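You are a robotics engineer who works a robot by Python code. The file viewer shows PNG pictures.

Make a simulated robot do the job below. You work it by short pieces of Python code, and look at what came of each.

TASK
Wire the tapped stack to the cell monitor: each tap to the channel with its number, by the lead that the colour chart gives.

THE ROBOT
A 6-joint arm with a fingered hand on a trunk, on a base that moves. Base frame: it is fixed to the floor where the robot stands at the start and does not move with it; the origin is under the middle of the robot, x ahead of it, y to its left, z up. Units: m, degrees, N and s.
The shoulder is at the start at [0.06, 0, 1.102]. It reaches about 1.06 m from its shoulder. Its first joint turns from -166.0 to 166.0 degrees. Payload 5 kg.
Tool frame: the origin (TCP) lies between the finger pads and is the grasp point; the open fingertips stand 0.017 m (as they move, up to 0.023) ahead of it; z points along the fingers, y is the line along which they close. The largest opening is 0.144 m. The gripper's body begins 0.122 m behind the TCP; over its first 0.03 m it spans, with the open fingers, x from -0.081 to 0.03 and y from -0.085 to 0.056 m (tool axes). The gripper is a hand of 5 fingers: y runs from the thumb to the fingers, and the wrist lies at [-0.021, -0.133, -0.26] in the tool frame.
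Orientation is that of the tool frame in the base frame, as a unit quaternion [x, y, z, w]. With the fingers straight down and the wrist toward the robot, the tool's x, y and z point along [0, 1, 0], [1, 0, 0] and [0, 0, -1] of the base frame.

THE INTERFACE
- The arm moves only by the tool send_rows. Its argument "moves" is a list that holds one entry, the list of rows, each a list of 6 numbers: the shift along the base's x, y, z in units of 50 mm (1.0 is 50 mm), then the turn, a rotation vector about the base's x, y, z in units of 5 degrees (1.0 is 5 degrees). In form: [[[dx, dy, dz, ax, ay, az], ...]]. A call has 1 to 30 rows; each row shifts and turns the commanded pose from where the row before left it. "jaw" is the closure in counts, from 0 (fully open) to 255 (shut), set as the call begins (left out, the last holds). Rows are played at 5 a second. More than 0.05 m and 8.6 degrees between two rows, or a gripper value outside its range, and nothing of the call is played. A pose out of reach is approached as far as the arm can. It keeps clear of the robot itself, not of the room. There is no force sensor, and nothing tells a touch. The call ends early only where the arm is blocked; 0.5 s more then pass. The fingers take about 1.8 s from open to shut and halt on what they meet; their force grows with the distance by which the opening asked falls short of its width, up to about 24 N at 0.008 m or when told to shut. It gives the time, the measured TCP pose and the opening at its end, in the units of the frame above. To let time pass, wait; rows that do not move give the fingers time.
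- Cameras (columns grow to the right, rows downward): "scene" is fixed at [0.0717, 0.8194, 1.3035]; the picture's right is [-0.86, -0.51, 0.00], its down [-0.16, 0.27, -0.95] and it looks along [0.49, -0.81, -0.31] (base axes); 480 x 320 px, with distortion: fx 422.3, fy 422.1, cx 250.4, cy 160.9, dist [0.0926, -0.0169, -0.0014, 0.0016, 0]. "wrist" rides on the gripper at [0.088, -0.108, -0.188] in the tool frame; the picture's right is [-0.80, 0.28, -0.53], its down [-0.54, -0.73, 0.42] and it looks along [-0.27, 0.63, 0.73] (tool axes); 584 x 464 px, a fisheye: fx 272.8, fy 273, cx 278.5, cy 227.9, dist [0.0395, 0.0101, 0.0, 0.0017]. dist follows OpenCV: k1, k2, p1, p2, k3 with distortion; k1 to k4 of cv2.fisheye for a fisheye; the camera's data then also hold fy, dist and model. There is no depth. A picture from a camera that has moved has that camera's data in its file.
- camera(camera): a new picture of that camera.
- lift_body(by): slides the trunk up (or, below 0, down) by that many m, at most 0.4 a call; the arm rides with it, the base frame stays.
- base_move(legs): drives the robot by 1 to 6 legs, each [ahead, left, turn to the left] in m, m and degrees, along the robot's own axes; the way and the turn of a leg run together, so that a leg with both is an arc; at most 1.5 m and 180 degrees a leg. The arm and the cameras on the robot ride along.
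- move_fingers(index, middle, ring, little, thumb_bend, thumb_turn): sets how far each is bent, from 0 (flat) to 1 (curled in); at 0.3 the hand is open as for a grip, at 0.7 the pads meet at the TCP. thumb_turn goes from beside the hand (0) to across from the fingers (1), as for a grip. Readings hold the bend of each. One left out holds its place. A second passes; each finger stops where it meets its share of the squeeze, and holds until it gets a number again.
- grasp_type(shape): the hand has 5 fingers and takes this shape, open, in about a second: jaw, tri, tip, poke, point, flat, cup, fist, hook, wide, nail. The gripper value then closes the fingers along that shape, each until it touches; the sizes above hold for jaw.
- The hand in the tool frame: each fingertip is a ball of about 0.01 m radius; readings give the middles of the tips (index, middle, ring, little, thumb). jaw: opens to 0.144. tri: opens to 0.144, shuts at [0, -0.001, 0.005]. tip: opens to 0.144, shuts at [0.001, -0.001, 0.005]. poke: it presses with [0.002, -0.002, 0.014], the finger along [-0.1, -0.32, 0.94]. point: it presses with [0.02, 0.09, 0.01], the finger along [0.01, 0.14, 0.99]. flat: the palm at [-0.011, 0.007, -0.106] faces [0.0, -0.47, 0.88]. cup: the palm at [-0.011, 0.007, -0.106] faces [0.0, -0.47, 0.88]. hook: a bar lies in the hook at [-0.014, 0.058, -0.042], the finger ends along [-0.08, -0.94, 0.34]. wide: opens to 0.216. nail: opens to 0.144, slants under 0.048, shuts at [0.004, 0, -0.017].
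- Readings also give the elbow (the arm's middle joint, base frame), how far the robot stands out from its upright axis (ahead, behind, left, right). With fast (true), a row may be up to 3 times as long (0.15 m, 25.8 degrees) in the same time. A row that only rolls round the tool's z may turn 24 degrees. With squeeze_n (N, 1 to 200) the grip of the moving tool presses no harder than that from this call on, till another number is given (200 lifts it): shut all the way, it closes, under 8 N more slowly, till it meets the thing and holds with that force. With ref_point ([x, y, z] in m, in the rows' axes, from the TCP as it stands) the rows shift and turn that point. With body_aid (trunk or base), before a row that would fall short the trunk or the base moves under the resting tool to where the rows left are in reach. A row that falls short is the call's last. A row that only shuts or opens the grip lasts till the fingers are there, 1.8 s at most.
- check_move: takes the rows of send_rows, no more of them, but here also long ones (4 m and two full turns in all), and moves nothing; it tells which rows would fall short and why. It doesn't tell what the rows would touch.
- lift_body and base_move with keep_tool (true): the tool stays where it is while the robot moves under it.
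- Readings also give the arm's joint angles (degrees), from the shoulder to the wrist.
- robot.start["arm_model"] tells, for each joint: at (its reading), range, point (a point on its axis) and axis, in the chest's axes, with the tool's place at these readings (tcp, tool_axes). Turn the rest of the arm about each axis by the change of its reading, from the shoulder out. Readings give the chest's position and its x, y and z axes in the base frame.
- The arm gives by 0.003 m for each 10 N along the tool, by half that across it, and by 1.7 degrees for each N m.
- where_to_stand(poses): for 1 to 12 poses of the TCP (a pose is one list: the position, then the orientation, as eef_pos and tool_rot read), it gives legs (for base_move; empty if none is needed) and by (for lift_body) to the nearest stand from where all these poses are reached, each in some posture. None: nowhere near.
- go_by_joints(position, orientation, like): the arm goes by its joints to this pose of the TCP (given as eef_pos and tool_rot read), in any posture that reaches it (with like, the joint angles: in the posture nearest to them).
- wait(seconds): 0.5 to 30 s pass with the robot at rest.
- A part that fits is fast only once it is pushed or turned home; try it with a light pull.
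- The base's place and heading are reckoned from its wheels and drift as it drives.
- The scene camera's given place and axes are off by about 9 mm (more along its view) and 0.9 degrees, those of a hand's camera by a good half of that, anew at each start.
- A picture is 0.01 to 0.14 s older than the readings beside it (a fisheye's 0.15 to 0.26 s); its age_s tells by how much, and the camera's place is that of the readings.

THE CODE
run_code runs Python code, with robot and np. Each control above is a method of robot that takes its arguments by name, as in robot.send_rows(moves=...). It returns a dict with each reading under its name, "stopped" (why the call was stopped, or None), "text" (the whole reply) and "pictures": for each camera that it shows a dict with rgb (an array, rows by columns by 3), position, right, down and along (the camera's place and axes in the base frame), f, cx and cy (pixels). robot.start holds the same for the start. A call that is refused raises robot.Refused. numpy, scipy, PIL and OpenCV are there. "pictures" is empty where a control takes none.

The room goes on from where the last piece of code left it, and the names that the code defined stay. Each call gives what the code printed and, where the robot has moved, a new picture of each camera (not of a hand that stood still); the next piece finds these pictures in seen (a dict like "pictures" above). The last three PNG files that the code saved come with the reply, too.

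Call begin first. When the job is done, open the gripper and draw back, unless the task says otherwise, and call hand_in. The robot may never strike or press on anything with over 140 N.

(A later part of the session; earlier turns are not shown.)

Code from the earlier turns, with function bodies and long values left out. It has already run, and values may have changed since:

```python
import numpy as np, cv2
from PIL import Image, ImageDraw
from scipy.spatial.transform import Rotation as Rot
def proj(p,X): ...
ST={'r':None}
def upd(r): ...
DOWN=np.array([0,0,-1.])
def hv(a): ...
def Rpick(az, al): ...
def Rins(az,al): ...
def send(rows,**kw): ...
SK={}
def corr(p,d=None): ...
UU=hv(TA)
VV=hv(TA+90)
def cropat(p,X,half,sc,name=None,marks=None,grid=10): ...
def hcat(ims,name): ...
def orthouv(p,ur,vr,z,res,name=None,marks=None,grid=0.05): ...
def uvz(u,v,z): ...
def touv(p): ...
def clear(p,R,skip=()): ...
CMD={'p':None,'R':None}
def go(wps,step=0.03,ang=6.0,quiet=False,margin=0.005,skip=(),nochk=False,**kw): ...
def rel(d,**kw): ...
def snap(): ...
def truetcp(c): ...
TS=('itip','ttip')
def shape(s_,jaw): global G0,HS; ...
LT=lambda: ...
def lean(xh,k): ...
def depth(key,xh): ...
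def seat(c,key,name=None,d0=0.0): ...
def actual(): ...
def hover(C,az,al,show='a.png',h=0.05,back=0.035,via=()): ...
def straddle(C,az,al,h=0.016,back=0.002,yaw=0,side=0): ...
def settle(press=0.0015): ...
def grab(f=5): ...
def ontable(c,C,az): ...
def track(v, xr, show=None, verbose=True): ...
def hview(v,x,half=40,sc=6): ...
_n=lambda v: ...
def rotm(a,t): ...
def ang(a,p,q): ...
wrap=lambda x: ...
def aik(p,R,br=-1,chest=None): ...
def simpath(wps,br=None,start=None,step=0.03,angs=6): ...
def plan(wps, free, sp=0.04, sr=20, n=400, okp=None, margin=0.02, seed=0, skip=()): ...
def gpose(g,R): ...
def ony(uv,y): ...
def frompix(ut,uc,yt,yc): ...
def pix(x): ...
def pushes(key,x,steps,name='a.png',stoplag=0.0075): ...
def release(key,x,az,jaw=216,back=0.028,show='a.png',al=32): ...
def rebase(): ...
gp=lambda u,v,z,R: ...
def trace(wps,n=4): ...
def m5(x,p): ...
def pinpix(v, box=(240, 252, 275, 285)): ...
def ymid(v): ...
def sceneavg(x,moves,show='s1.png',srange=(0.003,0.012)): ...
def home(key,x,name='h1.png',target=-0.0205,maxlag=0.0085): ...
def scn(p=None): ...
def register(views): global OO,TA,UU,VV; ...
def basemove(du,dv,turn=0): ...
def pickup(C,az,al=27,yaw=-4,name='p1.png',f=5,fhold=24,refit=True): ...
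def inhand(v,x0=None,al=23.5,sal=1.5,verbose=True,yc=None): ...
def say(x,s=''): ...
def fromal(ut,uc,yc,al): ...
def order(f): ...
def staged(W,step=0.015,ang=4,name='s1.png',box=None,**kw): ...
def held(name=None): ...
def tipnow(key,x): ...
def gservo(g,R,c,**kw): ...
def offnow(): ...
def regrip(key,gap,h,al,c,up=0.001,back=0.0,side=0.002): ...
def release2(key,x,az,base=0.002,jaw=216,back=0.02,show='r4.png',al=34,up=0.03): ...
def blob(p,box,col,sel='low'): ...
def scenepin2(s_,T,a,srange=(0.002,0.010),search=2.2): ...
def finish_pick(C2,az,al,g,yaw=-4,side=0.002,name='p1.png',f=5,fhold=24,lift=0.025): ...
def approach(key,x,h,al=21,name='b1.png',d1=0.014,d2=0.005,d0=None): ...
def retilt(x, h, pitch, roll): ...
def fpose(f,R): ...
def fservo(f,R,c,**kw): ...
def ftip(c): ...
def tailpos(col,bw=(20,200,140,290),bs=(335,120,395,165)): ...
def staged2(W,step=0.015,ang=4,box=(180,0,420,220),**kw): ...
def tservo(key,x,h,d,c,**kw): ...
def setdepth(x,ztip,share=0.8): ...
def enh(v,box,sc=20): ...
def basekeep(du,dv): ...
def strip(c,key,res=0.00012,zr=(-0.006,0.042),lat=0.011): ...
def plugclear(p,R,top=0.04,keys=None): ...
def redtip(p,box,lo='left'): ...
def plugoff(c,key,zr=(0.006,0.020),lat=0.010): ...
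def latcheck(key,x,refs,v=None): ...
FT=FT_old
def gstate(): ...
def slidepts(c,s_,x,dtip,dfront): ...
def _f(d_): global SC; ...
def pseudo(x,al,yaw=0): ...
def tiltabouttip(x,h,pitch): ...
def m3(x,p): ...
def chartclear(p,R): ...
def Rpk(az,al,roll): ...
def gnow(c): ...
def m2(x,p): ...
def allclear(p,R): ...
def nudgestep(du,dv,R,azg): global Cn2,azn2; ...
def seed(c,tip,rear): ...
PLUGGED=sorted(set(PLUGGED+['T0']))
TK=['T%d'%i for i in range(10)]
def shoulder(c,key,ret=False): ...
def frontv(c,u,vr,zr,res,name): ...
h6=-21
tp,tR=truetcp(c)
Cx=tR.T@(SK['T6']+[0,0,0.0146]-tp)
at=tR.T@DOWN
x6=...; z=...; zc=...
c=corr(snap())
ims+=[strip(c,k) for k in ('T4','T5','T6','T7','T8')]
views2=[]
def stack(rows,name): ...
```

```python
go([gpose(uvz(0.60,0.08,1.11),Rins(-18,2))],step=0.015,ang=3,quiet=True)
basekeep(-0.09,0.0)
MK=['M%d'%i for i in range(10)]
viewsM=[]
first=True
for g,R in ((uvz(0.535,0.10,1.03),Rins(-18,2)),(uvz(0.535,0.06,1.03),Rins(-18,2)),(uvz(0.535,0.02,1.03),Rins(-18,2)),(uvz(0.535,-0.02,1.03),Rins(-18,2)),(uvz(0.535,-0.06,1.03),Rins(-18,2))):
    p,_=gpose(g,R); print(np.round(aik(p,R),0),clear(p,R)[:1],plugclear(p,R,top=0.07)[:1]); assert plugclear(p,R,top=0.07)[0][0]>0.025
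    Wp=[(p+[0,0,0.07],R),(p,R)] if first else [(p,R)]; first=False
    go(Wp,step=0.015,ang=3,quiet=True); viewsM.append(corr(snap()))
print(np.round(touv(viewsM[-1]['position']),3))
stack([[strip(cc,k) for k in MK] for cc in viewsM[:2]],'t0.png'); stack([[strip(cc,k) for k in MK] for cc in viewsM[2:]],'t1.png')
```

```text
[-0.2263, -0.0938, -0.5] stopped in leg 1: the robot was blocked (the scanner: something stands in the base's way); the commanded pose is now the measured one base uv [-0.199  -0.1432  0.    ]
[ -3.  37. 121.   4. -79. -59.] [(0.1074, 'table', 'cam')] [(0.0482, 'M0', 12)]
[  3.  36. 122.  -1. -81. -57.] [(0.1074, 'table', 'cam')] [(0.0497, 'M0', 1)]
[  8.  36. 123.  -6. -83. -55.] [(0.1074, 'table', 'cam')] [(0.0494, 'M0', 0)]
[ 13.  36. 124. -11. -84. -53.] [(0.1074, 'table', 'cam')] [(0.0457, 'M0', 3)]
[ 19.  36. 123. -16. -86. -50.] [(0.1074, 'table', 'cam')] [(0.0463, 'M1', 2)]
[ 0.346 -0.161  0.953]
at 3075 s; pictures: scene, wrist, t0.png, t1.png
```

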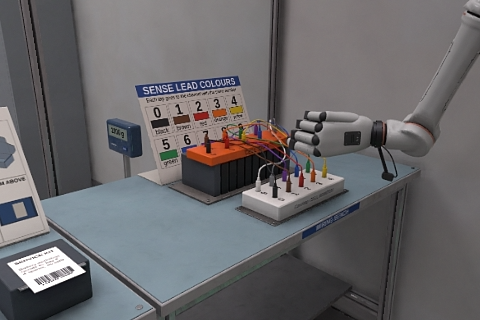

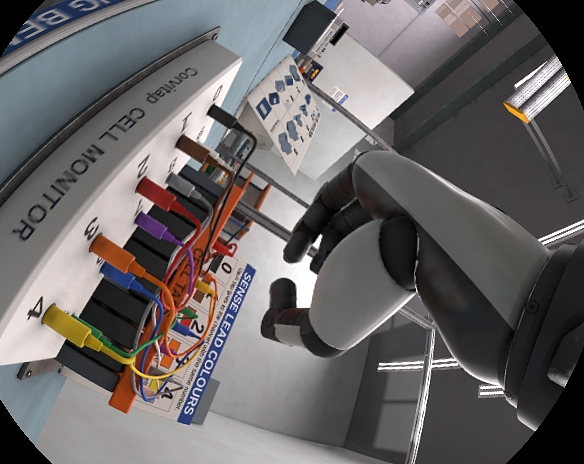

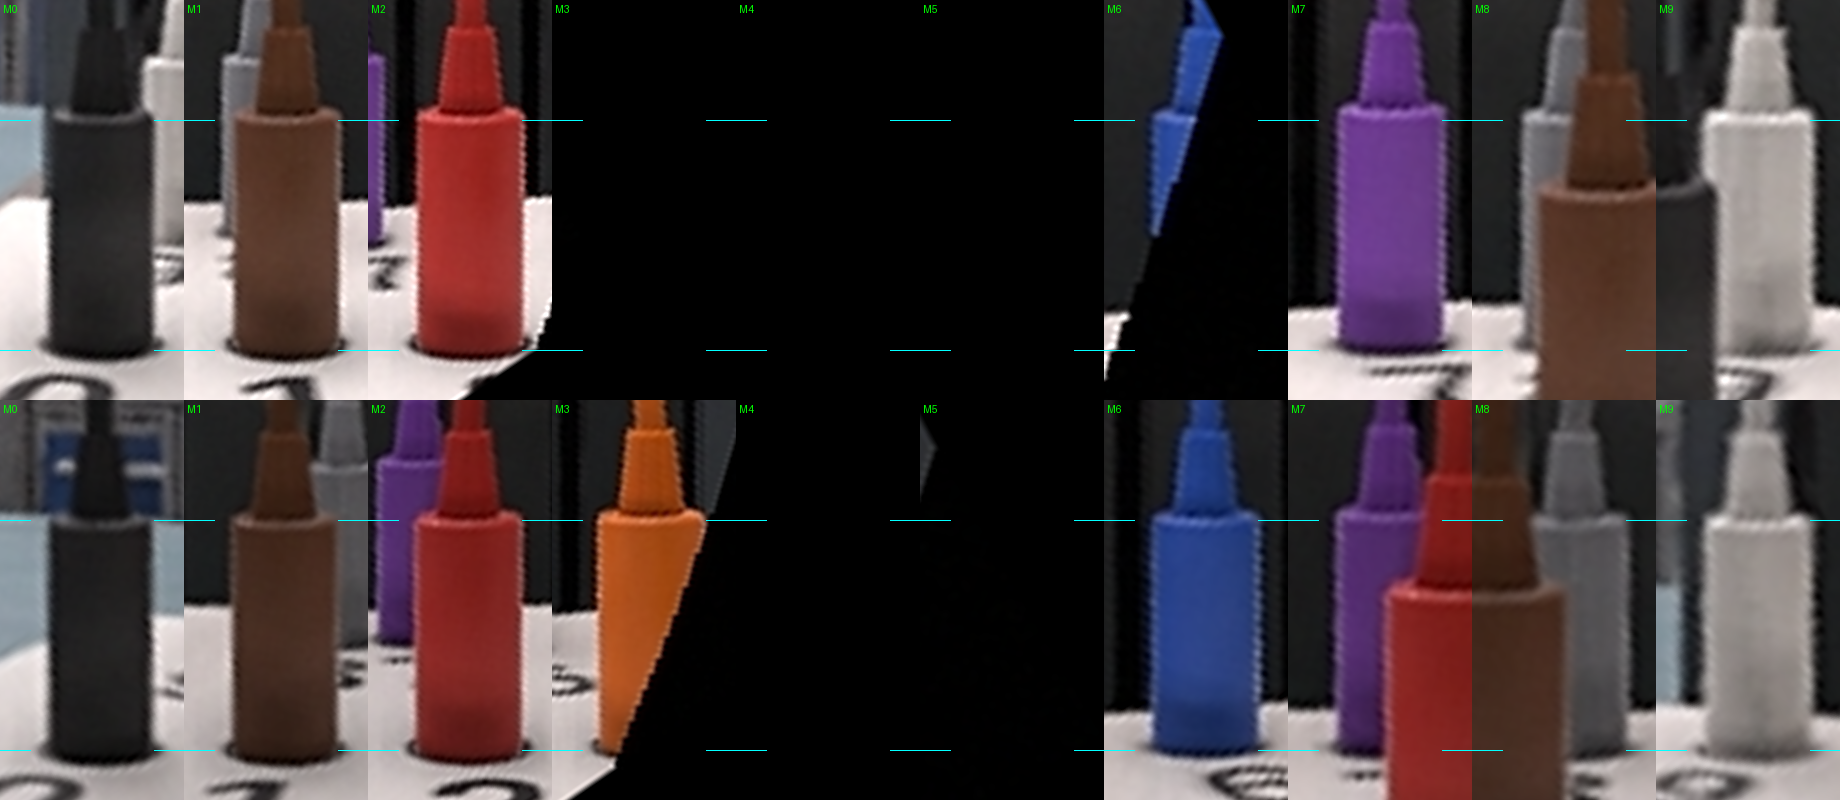

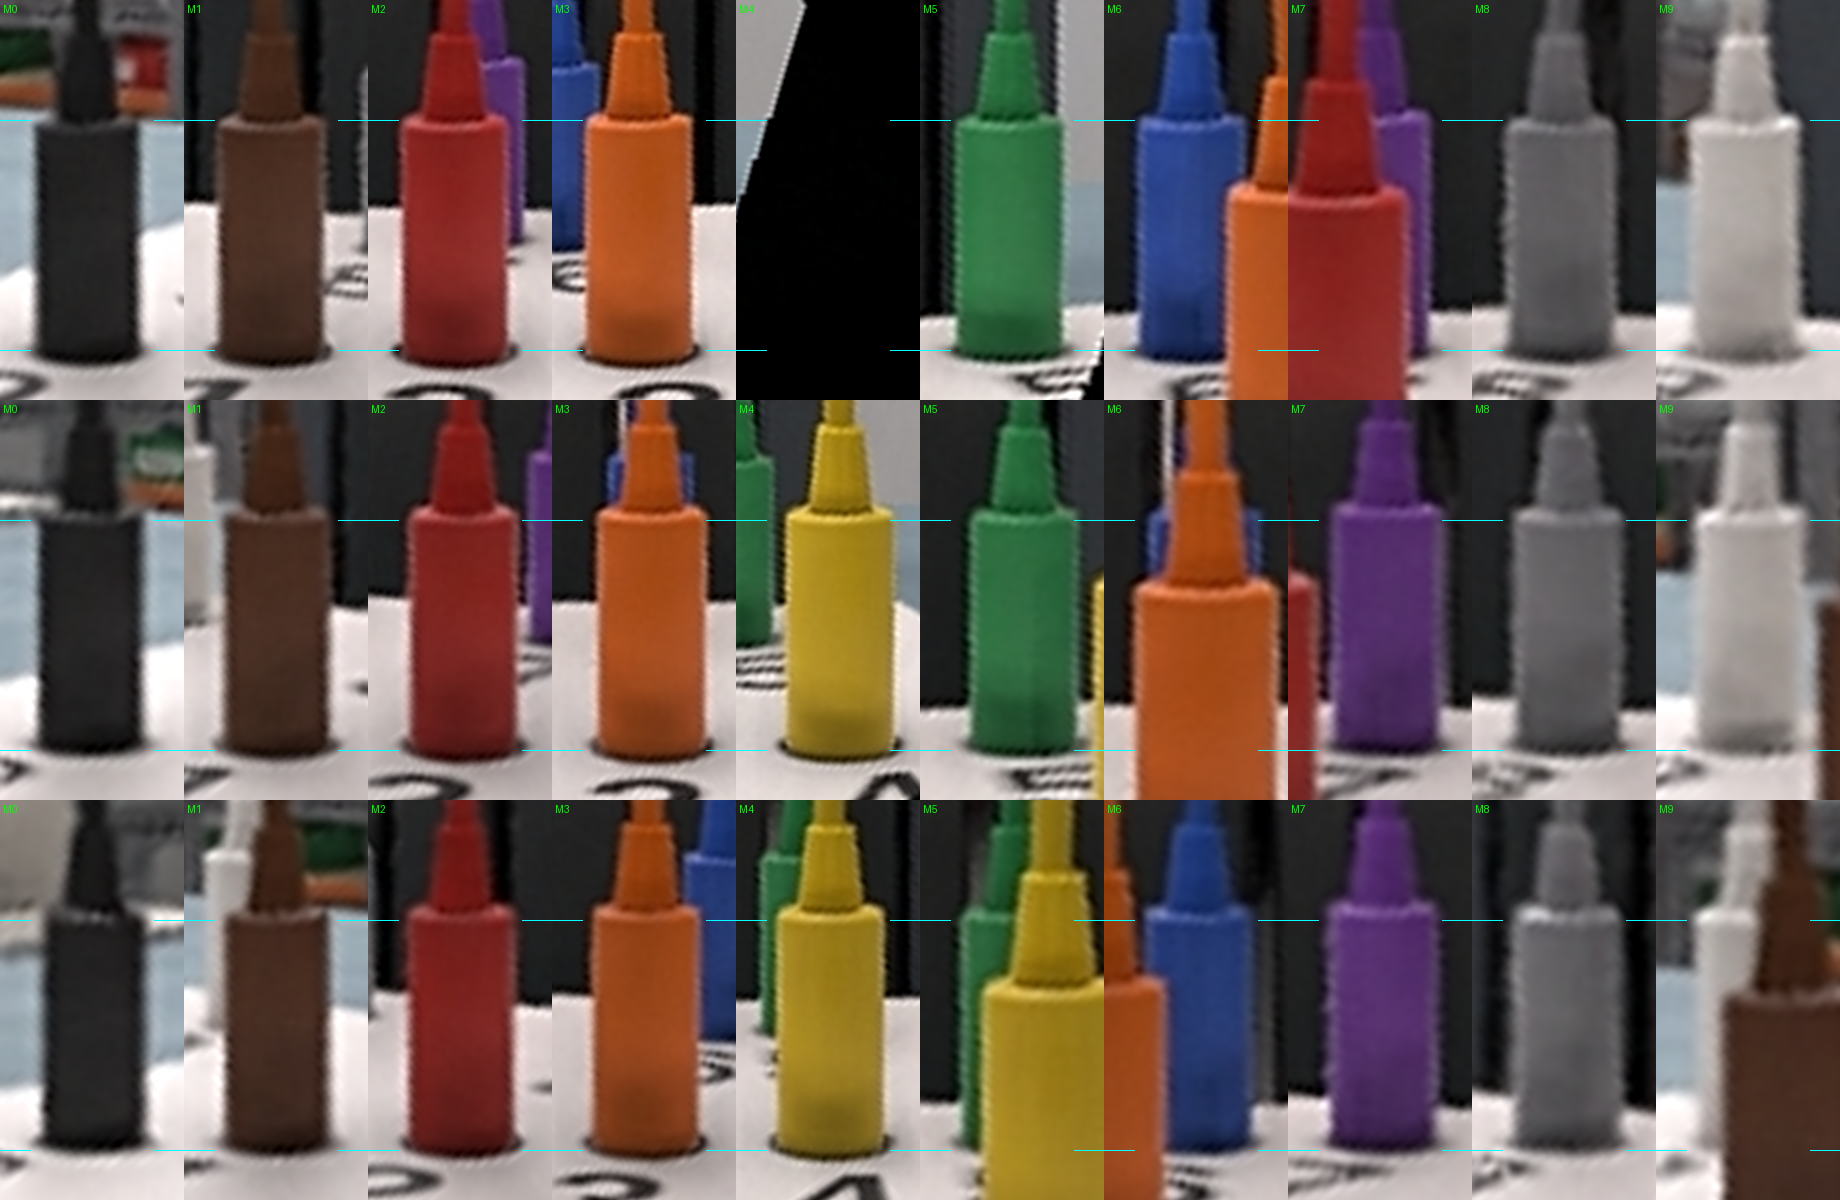

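```python
go([gpose(uvz(0.55,-0.04,1.10),Rins(-16,15)),gpose(uvz(0.58,-0.02,1.10),Rins(-13,45))],step=0.02,ang=4,quiet=True)
basekeep(0.10,0.0)
cV1=corr(snap()); print(np.round(touv(cV1['position']),3))
W=[gpose(uvz(0.64,0.01,1.07),Rins(-13,75))]
print([aik(p,R) for p,R in W],clear(*W[0])[:1],plugclear(*W[0],top=0.07))
go(W,step=0.02,ang=4)
cV2=corr(snap()); print(np.round(touv(cV2['position']),3))
orthouv(cV2,(0.48,0.72),(-0.21,0.08),0.925,0.00025,'a.png',grid=0.02)
frontv(viewsM[2],0.584,(-0.21,0.08),(0.88,1.02),0.00025,'b.png')
for k in MK: print(k,np.round(touv(SK[k]),4))
```

```text
[-0.1318, -0.1123, -0.8] None base uv [-0.1028 -0.1396  0.    ]
[ 0.394 -0.137  1.165]
[array([  12.2332,   37.0449,   74.7108, -116.606 ,  -72.1448,   85.8352])] [(0.0958, 'cover', 'itip')] [(0.0702, 'T2', 8), (0.0703, 'T0', 7)]
t 3083.4 uvz [0.6467 0.0103 1.0543] err [-1.1  0.  -0.6] deg 0.3 q [  12.2   36.9   74.7 -116.6  -72.1   85.6] w 0.0192 clr (0.0958, 'cover', 'itip')
[ 0.511 -0.107  1.219]
M0 [0.5271 0.04   0.8957]
M1 [ 0.527  -0.0138  0.8957]
M2 [ 0.5268 -0.0677  0.8958]
M3 [ 0.5267 -0.1216  0.8958]
M4 [ 0.5266 -0.1754  0.8959]
M5 [ 0.5844 -0.1755  0.8959]
M6 [ 0.5845 -0.1217  0.8958]
M7 [ 0.5847 -0.0678  0.8958]
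M8 [ 0.5848 -0.0139  0.8957]
M9 [0.585  0.0399 0.8957]
at 3084 s; pictures: scene, wrist, a.png, b.png
```

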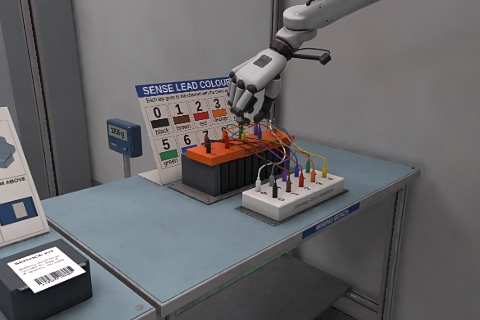

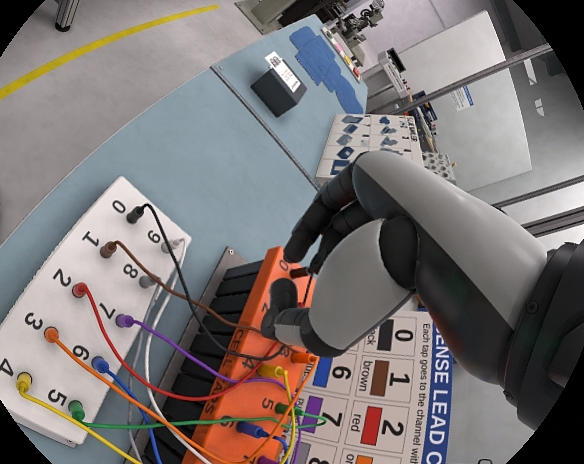

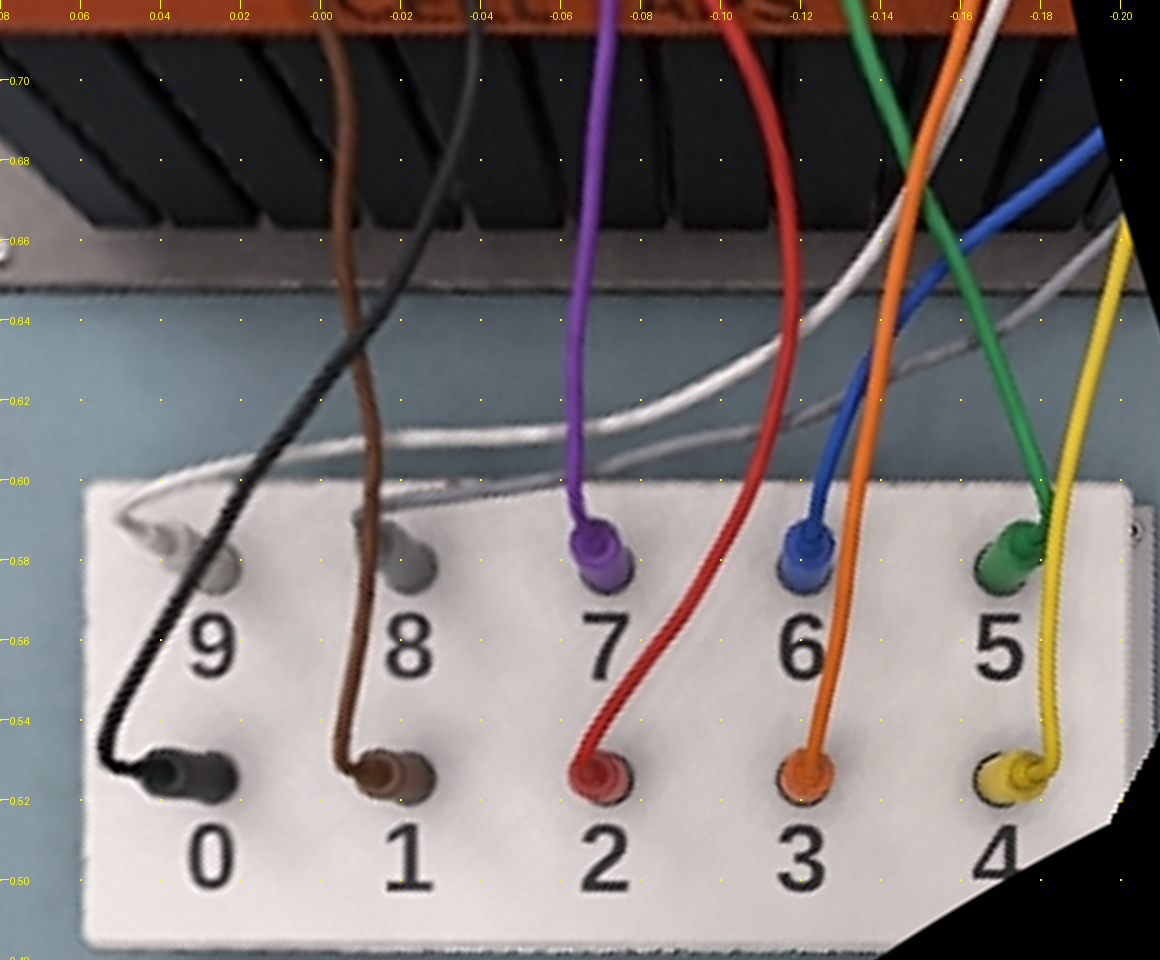

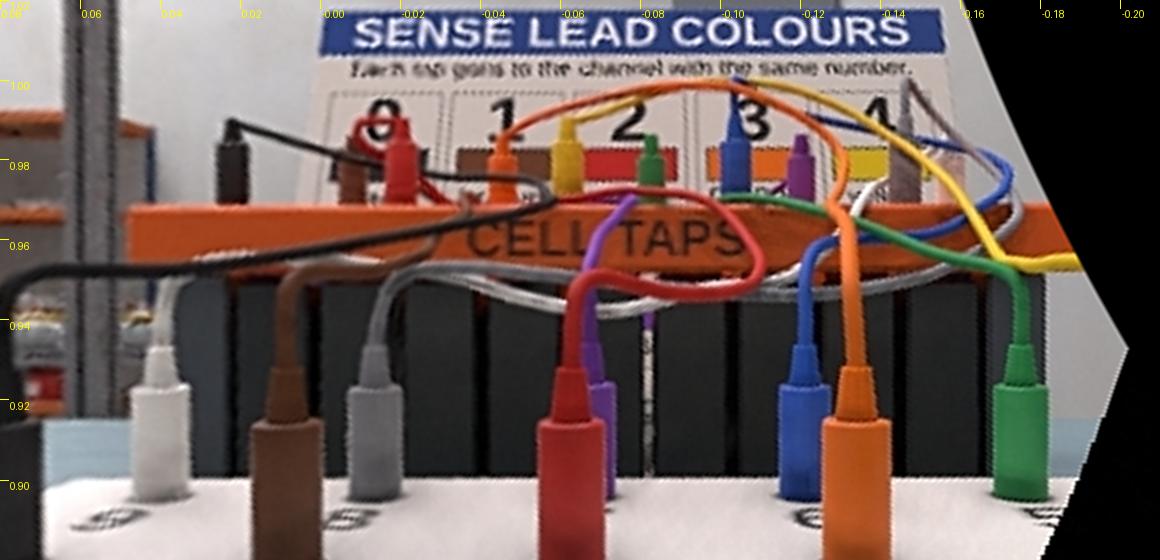

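```python
print(FT); 
go([gpose(uvz(0.58,-0.068,1.08),Rpick(167,-5))],step=0.02,ang=4)
upd(robot.grasp_type(shape='poke')); upd(robot.wait(seconds=1))
c=corr(snap()); print(np.round(np.array(c['tips'])*1000,1).tolist(),ST['r']['shape'])
hcat([strip(viewsM[i],'M7',zr=(0.02,0.068)) for i in (0,3,4)]+[strip(viewsM[i],'M8',zr=(0.02,0.068)) for i in (2,3,4)]+[strip(viewsM[3],'M5',zr=(0.02,0.068))],'a.png')
```

```text
[0.0042 0.0003 0.0037]
t 3085.7 uvz [ 0.5856 -0.0688  1.0626] err [ 0.2 -1.4 -1.2] deg 0.3 q [  19.4   34.    77.7 -115.4  -86.7   92.9] w 0.0192 clr (0.1027, 'cover', 'itip')
[[3.4, 1.3, 4.0], [-12.6, -5.9, -66.3], [-35.0, -10.3, -78.0], [-53.4, -11.8, -87.3], [8.1, -4.9, -58.0]] poke
at 3089 s; pictures: scene, wrist, a.png
```

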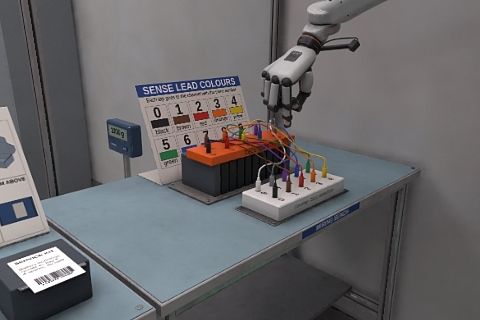

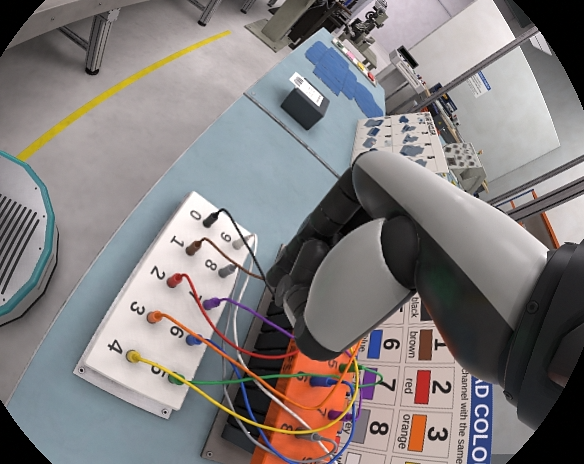

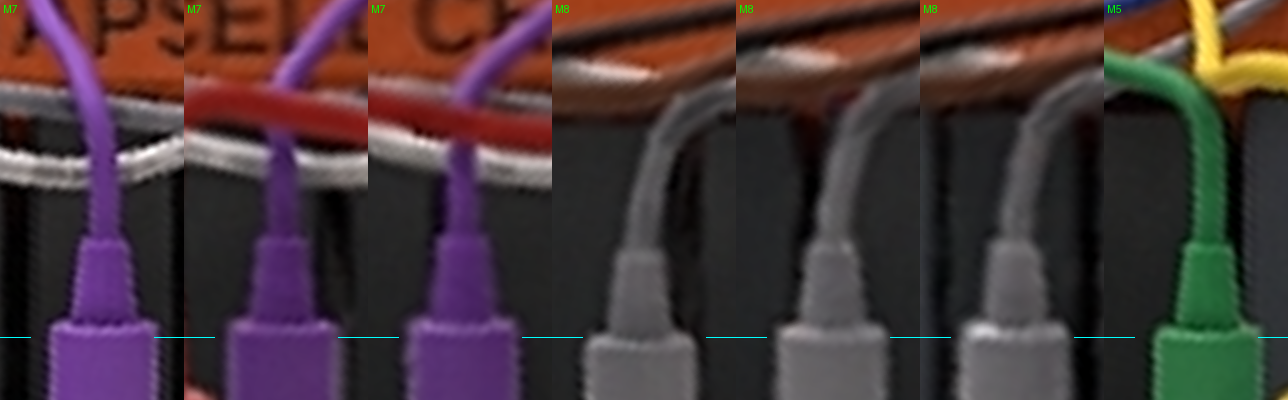

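```python
FT=np.array([0.0038,0.0008,0.0039])
Rk=Rot.from_rotvec(hv(167)*-8,degrees=True).as_matrix()@Rpick(167,0)
fd=Rk@np.array([-0.1,-0.32,0.94]); print('finger dir',np.round([fd@UU,fd@VV,fd[2]],2))
if abs(fd@VV)>0.32:
    Rk=Rot.from_rotvec(hv(167)*8,degrees=True).as_matrix()@Rpick(167,0); fd=Rk@np.array([-0.1,-0.32,0.94]); print('finger dir',np.round([fd@UU,fd@VV,fd[2]],2))
F7=SK['M7']+UU*0.0005
p=F7+[0,0,0.06]-Rk@FT; print(np.round(aik(p,Rk),0),clear(p,Rk)[:2],plugclear(p,Rk,top=0.04))
fservo(F7+[0,0,0.11],Rk,c,step=0.015,ang=3,margin=0)
c=corr(snap()); fservo(F7+[0,0,0.075],Rk,c,step=0.006,margin=0)
c=corr(snap()); tp,tR=truetcp(c); f=tp+tR@FT; print(np.round((touv(f)-touv(SK['M7']))*1000,1))
def pk(c,s_,name=None):
    marks=[SK['M7']+[0,0,z] for z in (0,0.0275,0.0385,0.056)]
    tp,tR=truetcp(c); f=tp+tR@FT
    a=cropat(c,SK['M7']+[0,0,0.045],45,8,marks=proj(c,np.array(marks+[f])))
    b=cropat(s_,SK['M7']+[0,0,0.05],18,20,marks=proj(s_,np.array(marks+[f])))
    return [a,b]
hcat(pk(c,scn()),'a.png')
```

```text
finger dir [ 0.1  -0.19 -0.98]
[  22.   48.   73. -107.  -89.   87.] [(0.0508, 'cover', 'lpip'), (0.0675, 'stack', 'lpip')] [(0.0243, 'M6', 12), (0.03, 'M7', 0)]
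t 3090.6 uvz [ 0.5882 -0.068   1.0081] err [-1.8  0.1 -1.1] deg 0.3 q [  21.9   43.8   72.6 -106.8  -92.8   92.4] w 0.0001 clr (0.0927, 'cover', 'lpip')
t 3092.7 uvz [ 0.5884 -0.0704  0.9737] err [-1.4  0.5 -1.5] deg 0.3 q [  22.2   46.9   72.6 -107.3  -90.9   89. ] w 0.0001 clr (0.0626, 'cover', 'lpip')
[ 0.4 -1.4 75.7]
at 3093 s; pictures: scene, wrist, a.png
```

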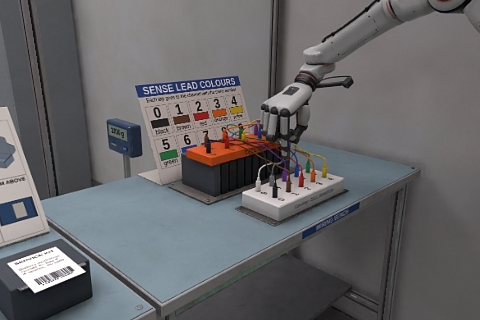

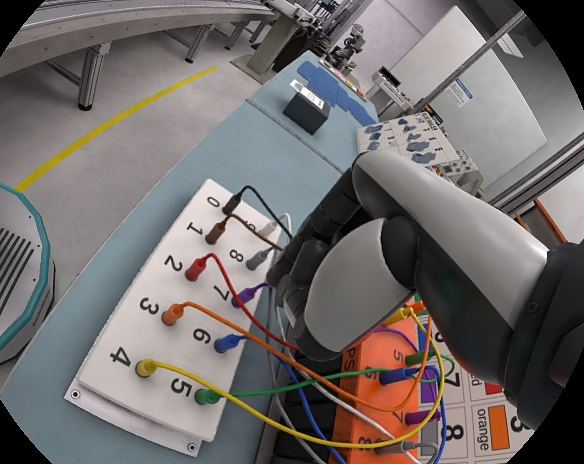

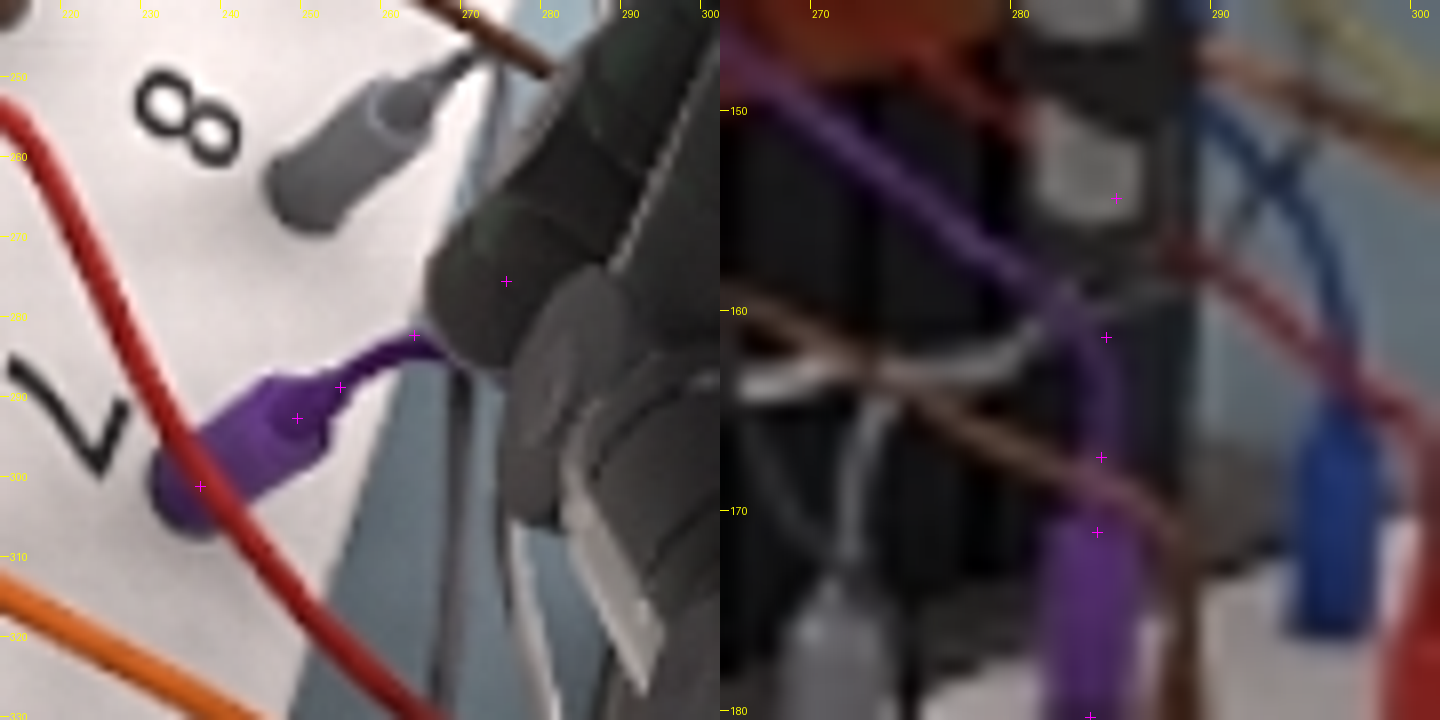

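```python
def pstate():
    v=snap(); c=corr(v); tp,tR=truetcp(c); ft=np.array(v['tips'][0])
    f=(tp+tR@ft+v['tp']+v['tR']@ft)/2; fc=CMD['p']+CMD['R']@FT; o=touv(SK['M7'])
    print('cmd',np.round((touv(fc)-o)*1000,1),'tip',np.round((touv(f)-o)*1000,1),'in tool',np.round(ft*1000,1))
    return c,f[2]-SK['M7'][2],fc[2]-SK['M7'][2]
c,z,zc=pstate(); rows=[]
for dv in (VV*0.0005+[0,0,-0.005],[0,0,-0.003],[0,0,-0.003]):
    rel(dv,step=0.0015,nochk=True,margin=-0.02,quiet=True); c,z,zc=pstate(); a,b=pk(c,scn()); rows.append([a.resize((480,480)),b.resize((480,480))])
stack([[r[0] for r in rows],[r[1] for r in rows]],'a.png')
```

```text
cmd [ 1.4 -1.4 75.7] tip [ 0.6 -0.8 75.1] in tool [3.4 1.3 4. ]
cmd [ 1.4 -0.9 70.7] tip [ 1.4 -1.6 70.5] in tool [3.4 1.3 4. ]
cmd [ 1.4 -0.9 67.7] tip [ 1.9 -1.7 67.9] in tool [3.4 1.3 4. ]
cmd [ 1.4 -0.9 64.7] tip [ 1.7  0.  64.3] in tool [3.4 1.3 4. ]
at 3098 s; pictures: scene, wrist, a.png
```

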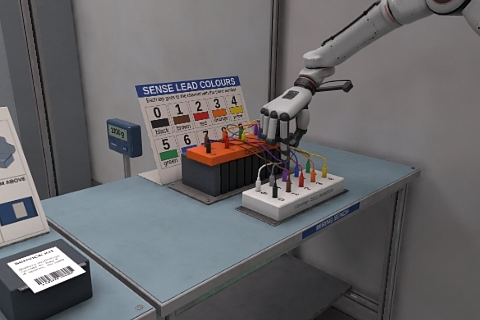

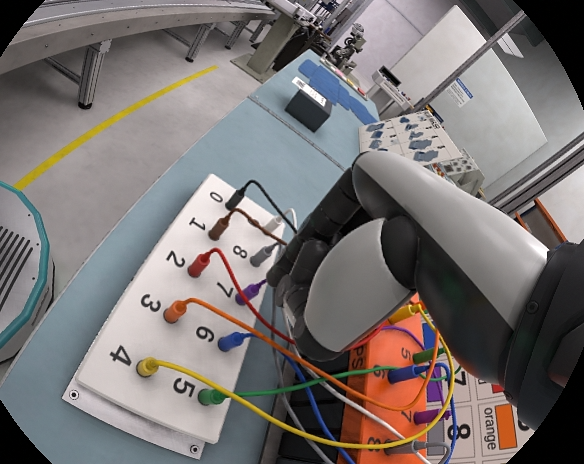

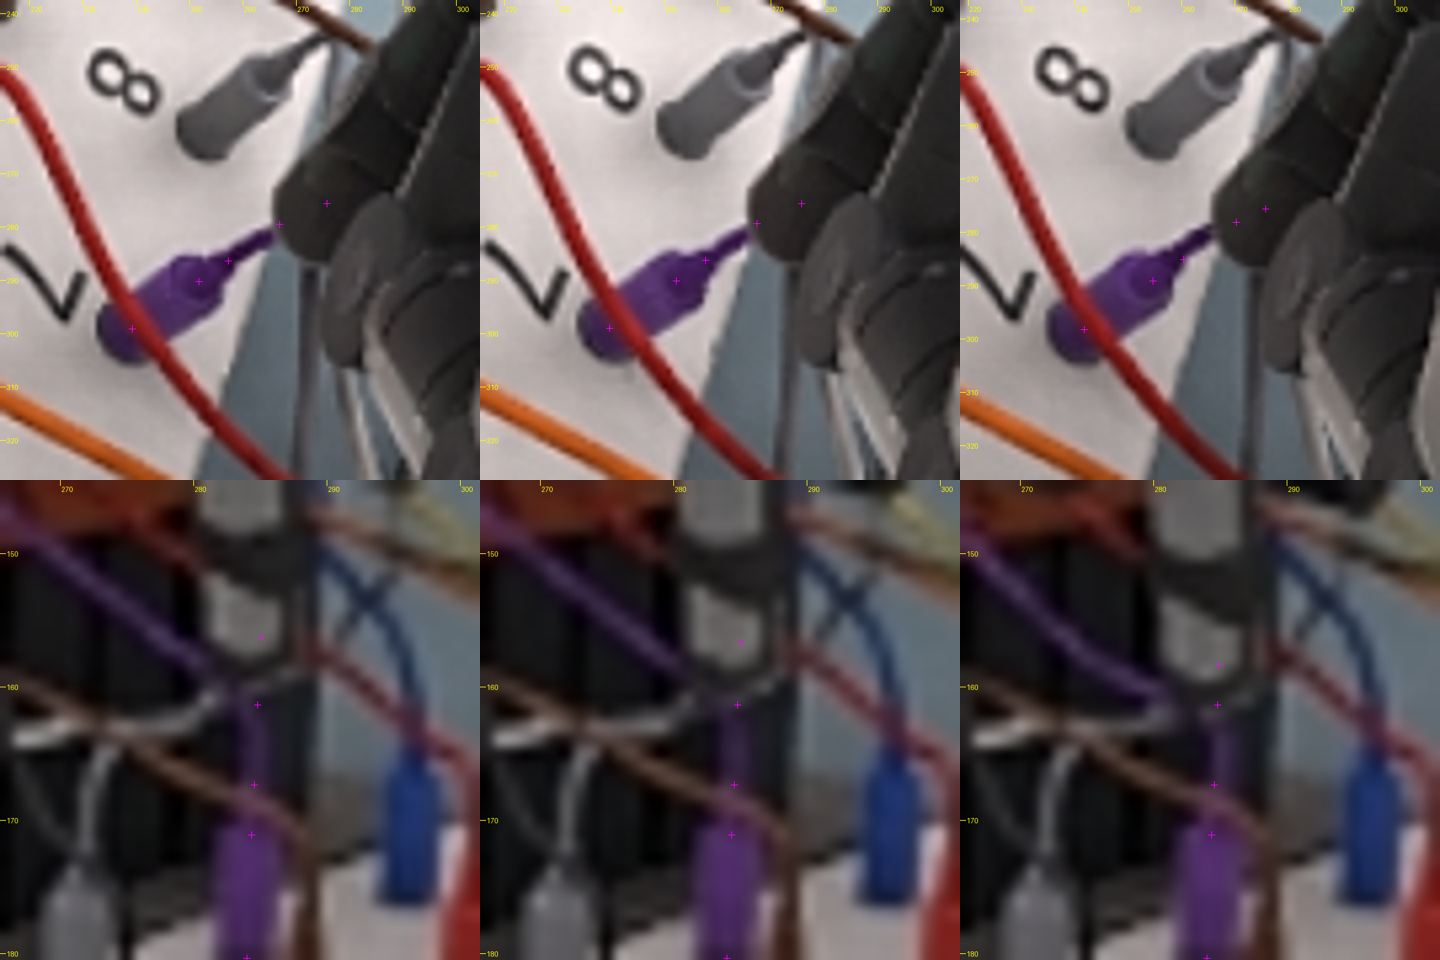

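```python
rows=[]
for dv in (-UU*0.001+[0,0,-0.002],[0,0,-0.002],[0,0,-0.002],[0,0,-0.002]):
    rel(dv,step=0.0015,nochk=True,margin=-0.02,quiet=True); c,z,zc=pstate(); a,b=pk(c,scn()); rows.append([a.resize((480,480)),b.resize((480,480))])
    if z-zc>0.004: break
stack([[r[0] for r in rows],[r[1] for r in rows]],'a.png')
```

```text
cmd [ 0.4 -0.9 62.7] tip [-1.3 -9.4 63.9] in tool [ 5.6 -6.6  2. ]
cmd [ 0.4 -0.9 60.7] tip [ 1.1  2.9 61.3] in tool [3.3 4.3 5. ]
cmd [ 0.4 -0.9 58.7] tip [-0.2 -4.5 61.6] in tool [ 3.9 -1.4  2.6]
cmd [ 0.4 -0.9 56.7] tip [-0.7 -8.5 59.1] in tool [ 3.9 -5.6  1.6]
at 3105 s; pictures: scene, wrist, a.png
```

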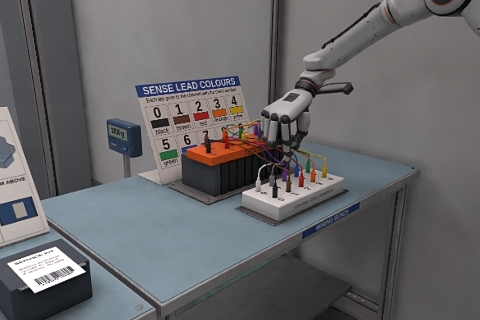

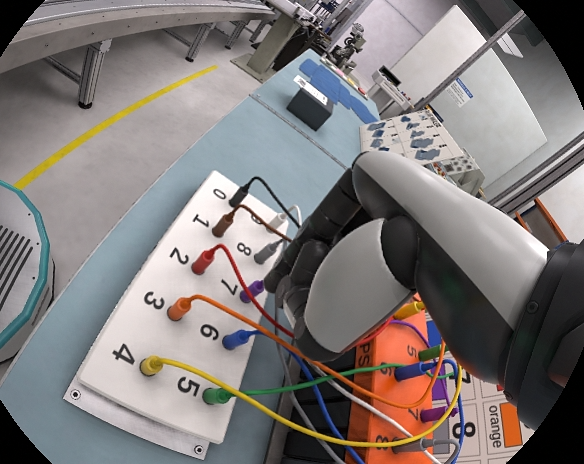

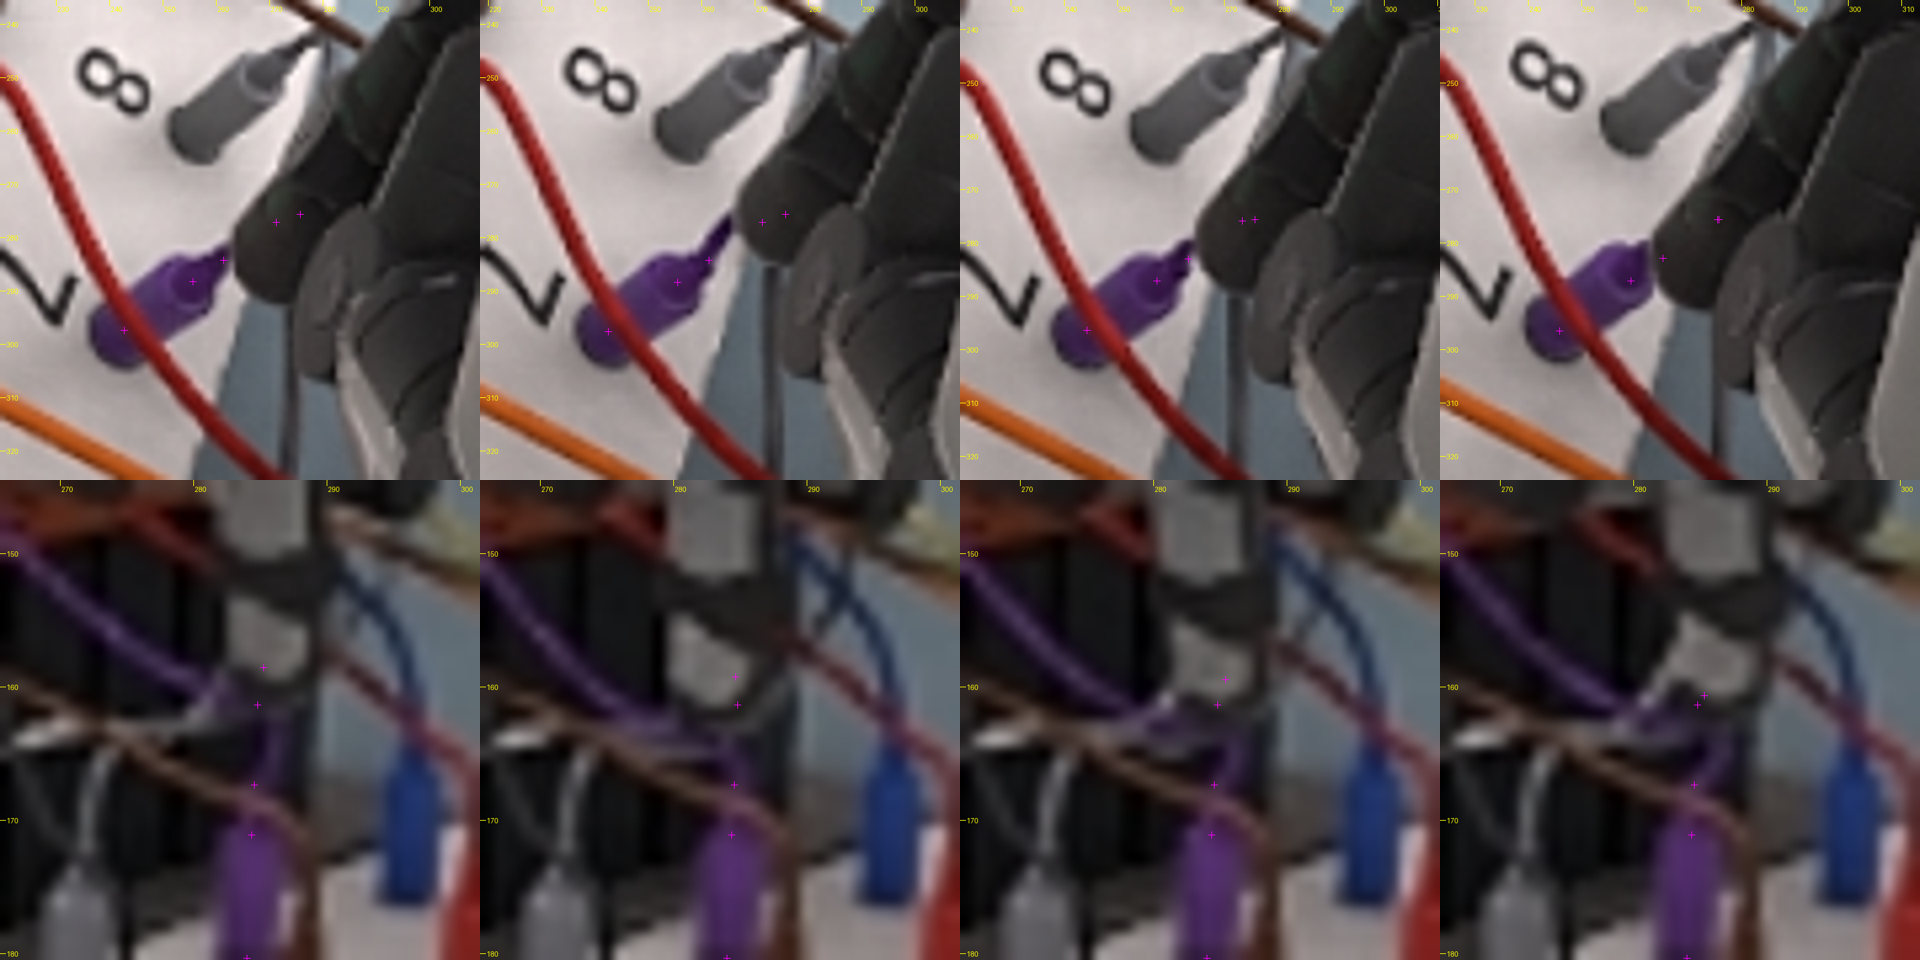

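```python
rel([0,0,0.012],step=0.003,nochk=True,margin=-0.02,quiet=True); c,z,zc=pstate()
rel([0,0,0.04],step=0.008,nochk=True,margin=-0.02,quiet=True); c,z,zc=pstate()
hcat(pk(c,scn()),'a.png')
rel([0,0,0.06],step=0.015,margin=0,quiet=True)
shape('nail',222)
oth=[k for k in PLUGGED if k!='M7']
res=[]
for h in range(-130,21,5):
  for al in (25,35,45,55,65,75,85,95):
    for zg in (0.022,):
      R=Rins(h,al); p,_=gpose(SK['M7']+[0,0,zg],R)
      pc=plugclear(p,R,top=0.037,keys=oth)[0]; cl=clear(p,R,skip=TS)[0]
      q=aik(p,R)
      res.append((min(pc[0],cl[0]),h,al,pc,cl,None if q is None else np.round(q,0).tolist()))
res.sort(key=lambda r:-r[0])
for r_ in res[:25]: print(r_)
```

```text
cmd [ 0.4 -0.9 68.7] tip [-0.4 -5.4 67.1] in tool [ 3.3 -1.9  3.7]
cmd [  0.4  -0.9 108.7] tip [ -0.   -4.4 106.2] in tool [ 3.3 -1.9  3.7]
nail 0.0199 [0.0041, 0.0198, -0.0165] [0.0031, -0.0206, -0.0184]
(0.0126, -50, 95, (0.0126, 'M3', 12), (0.016, 'cover', 'lpip'), [20.0, 41.0, 93.0, -113.0, -52.0, 96.0])
(0.0121, -70, 75, (0.0121, 'M2', 12), (0.0185, 'monitor', 'idip'), [10.0, 29.0, 113.0, -82.0, -9.0, 53.0])
(0.0119, -130, 55, (0.0119, 'M1', 12), (0.0178, 'monitor', 'tip_j'), [-9.0, 45.0, 88.0, 140.0, -71.0, -85.0])
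(0.0118, -50, 85, (0.0118, 'M3', 12), (0.018, 'monitor', 'idip'), [18.0, 36.0, 101.0, -110.0, -39.0, 81.0])
(0.0117, -70, 85, (0.0117, 'M3', 12), (0.0191, 'monitor', 'idip'), [14.0, 31.0, 108.0, -106.0, -21.0, 86.0])
(0.0114, -130, 65, (0.0114, 'M2', 12), (0.0185, 'monitor', 'tip_j'), [-7.0, 40.0, 95.0, 136.0, -59.0, -84.0])
(0.0111, -50, 75, (0.0111, 'M3', 12), (0.0176, 'monitor', 'idip'), [15.0, 32.0, 108.0, -99.0, -27.0, 60.0])
(0.011, -70, 95, (0.011, 'M3', 12), (0.0191, 'monitor', 'tip_j'), [18.0, 35.0, 103.0, -108.0, -34.0, 98.0])
(0.011, -65, 65, (0.011, 'M3', 12), (0.0172, 'monitor', 'idip'), [8.0, 28.0, 116.0, -16.0, -10.0, -20.0])
(0.0109, -75, 95, (0.0109, 'M2', 12), (0.0191, 'monitor', 'tip_j'), [17.0, 34.0, 105.0, -107.0, -29.0, 99.0])
(0.0106, -130, 45, (0.0106, 'M1', 13), (0.0168, 'monitor', 'tip_j'), [-12.0, 51.0, 81.0, 143.0, -83.0, -86.0])
(0.0106, -65, 75, (0.0106, 'M3', 12), (0.018, 'monitor', 'idip'), [12.0, 30.0, 112.0, -89.0, -13.0, 57.0])
(0.0106, -55, 95, (0.0106, 'M3', 12), (0.0172, 'cover', 'lpip'), [20.0, 39.0, 95.0, -112.0, -47.0, 96.0])
(0.0105, -70, 65, (0.0105, 'M2', 12), (0.0177, 'monitor', 'idip'), [6.0, 28.0, 116.0, 15.0, -10.0, -45.0])
(0.0102, -130, 35, (0.0102, 'M9', 14), (0.0157, 'monitor', 'tip_j'), [-13.0, 58.0, 74.0, 145.0, -95.0, -87.0])
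(0.0102, -55, 85, (0.0102, 'M3', 12), (0.018, 'monitor', 'idip'), [17.0, 34.0, 103.0, -109.0, -34.0, 82.0])
(0.0101, -65, 85, (0.0101, 'M3', 12), (0.0186, 'monitor', 'idip'), [15.0, 32.0, 107.0, -107.0, -25.0, 84.0])
(0.0099, -60, 55, (0.0099, 'M3', 12), (0.016, 'monitor', 'idip'), [5.0, 28.0, 121.0, 8.0, -21.0, -46.0])
(0.0098, -130, 75, (0.0098, 'M2', 12), (0.019, 'monitor', 'tip_j'), [-4.0, 35.0, 102.0, 131.0, -46.0, -82.0])
(0.0098, -65, 95, (0.0098, 'M3', 12), (0.019, 'monitor', 'idip'), [19.0, 36.0, 100.0, -110.0, -38.0, 98.0])
(0.0098, -55, 75, (0.0098, 'M3', 12), (0.0176, 'monitor', 'idip'), [14.0, 31.0, 110.0, -96.0, -23.0, 59.0])
(0.0097, -60, 65, (0.0097, 'M3', 12), (0.0169, 'monitor', 'idip'), [9.0, 28.0, 116.0, -41.0, -12.0, 1.0])
(0.0097, -60, 95, (0.0097, 'M3', 12), (0.0185, 'monitor', 'idip'), [19.0, 38.0, 98.0, -111.0, -43.0, 97.0])
(0.0096, -60, 75, (0.0096, 'M3', 12), (0.0176, 'monitor', 'idip'), [13.0, 30.0, 111.0, -93.0, -18.0, 59.0])
(0.0096, -60, 85, (0.0096, 'M3', 12), (0.0182, 'monitor', 'idip'), [16.0, 33.0, 105.0, -108.0, -30.0, 83.0])
at 3114 s; pictures: scene, wrist, a.png
```

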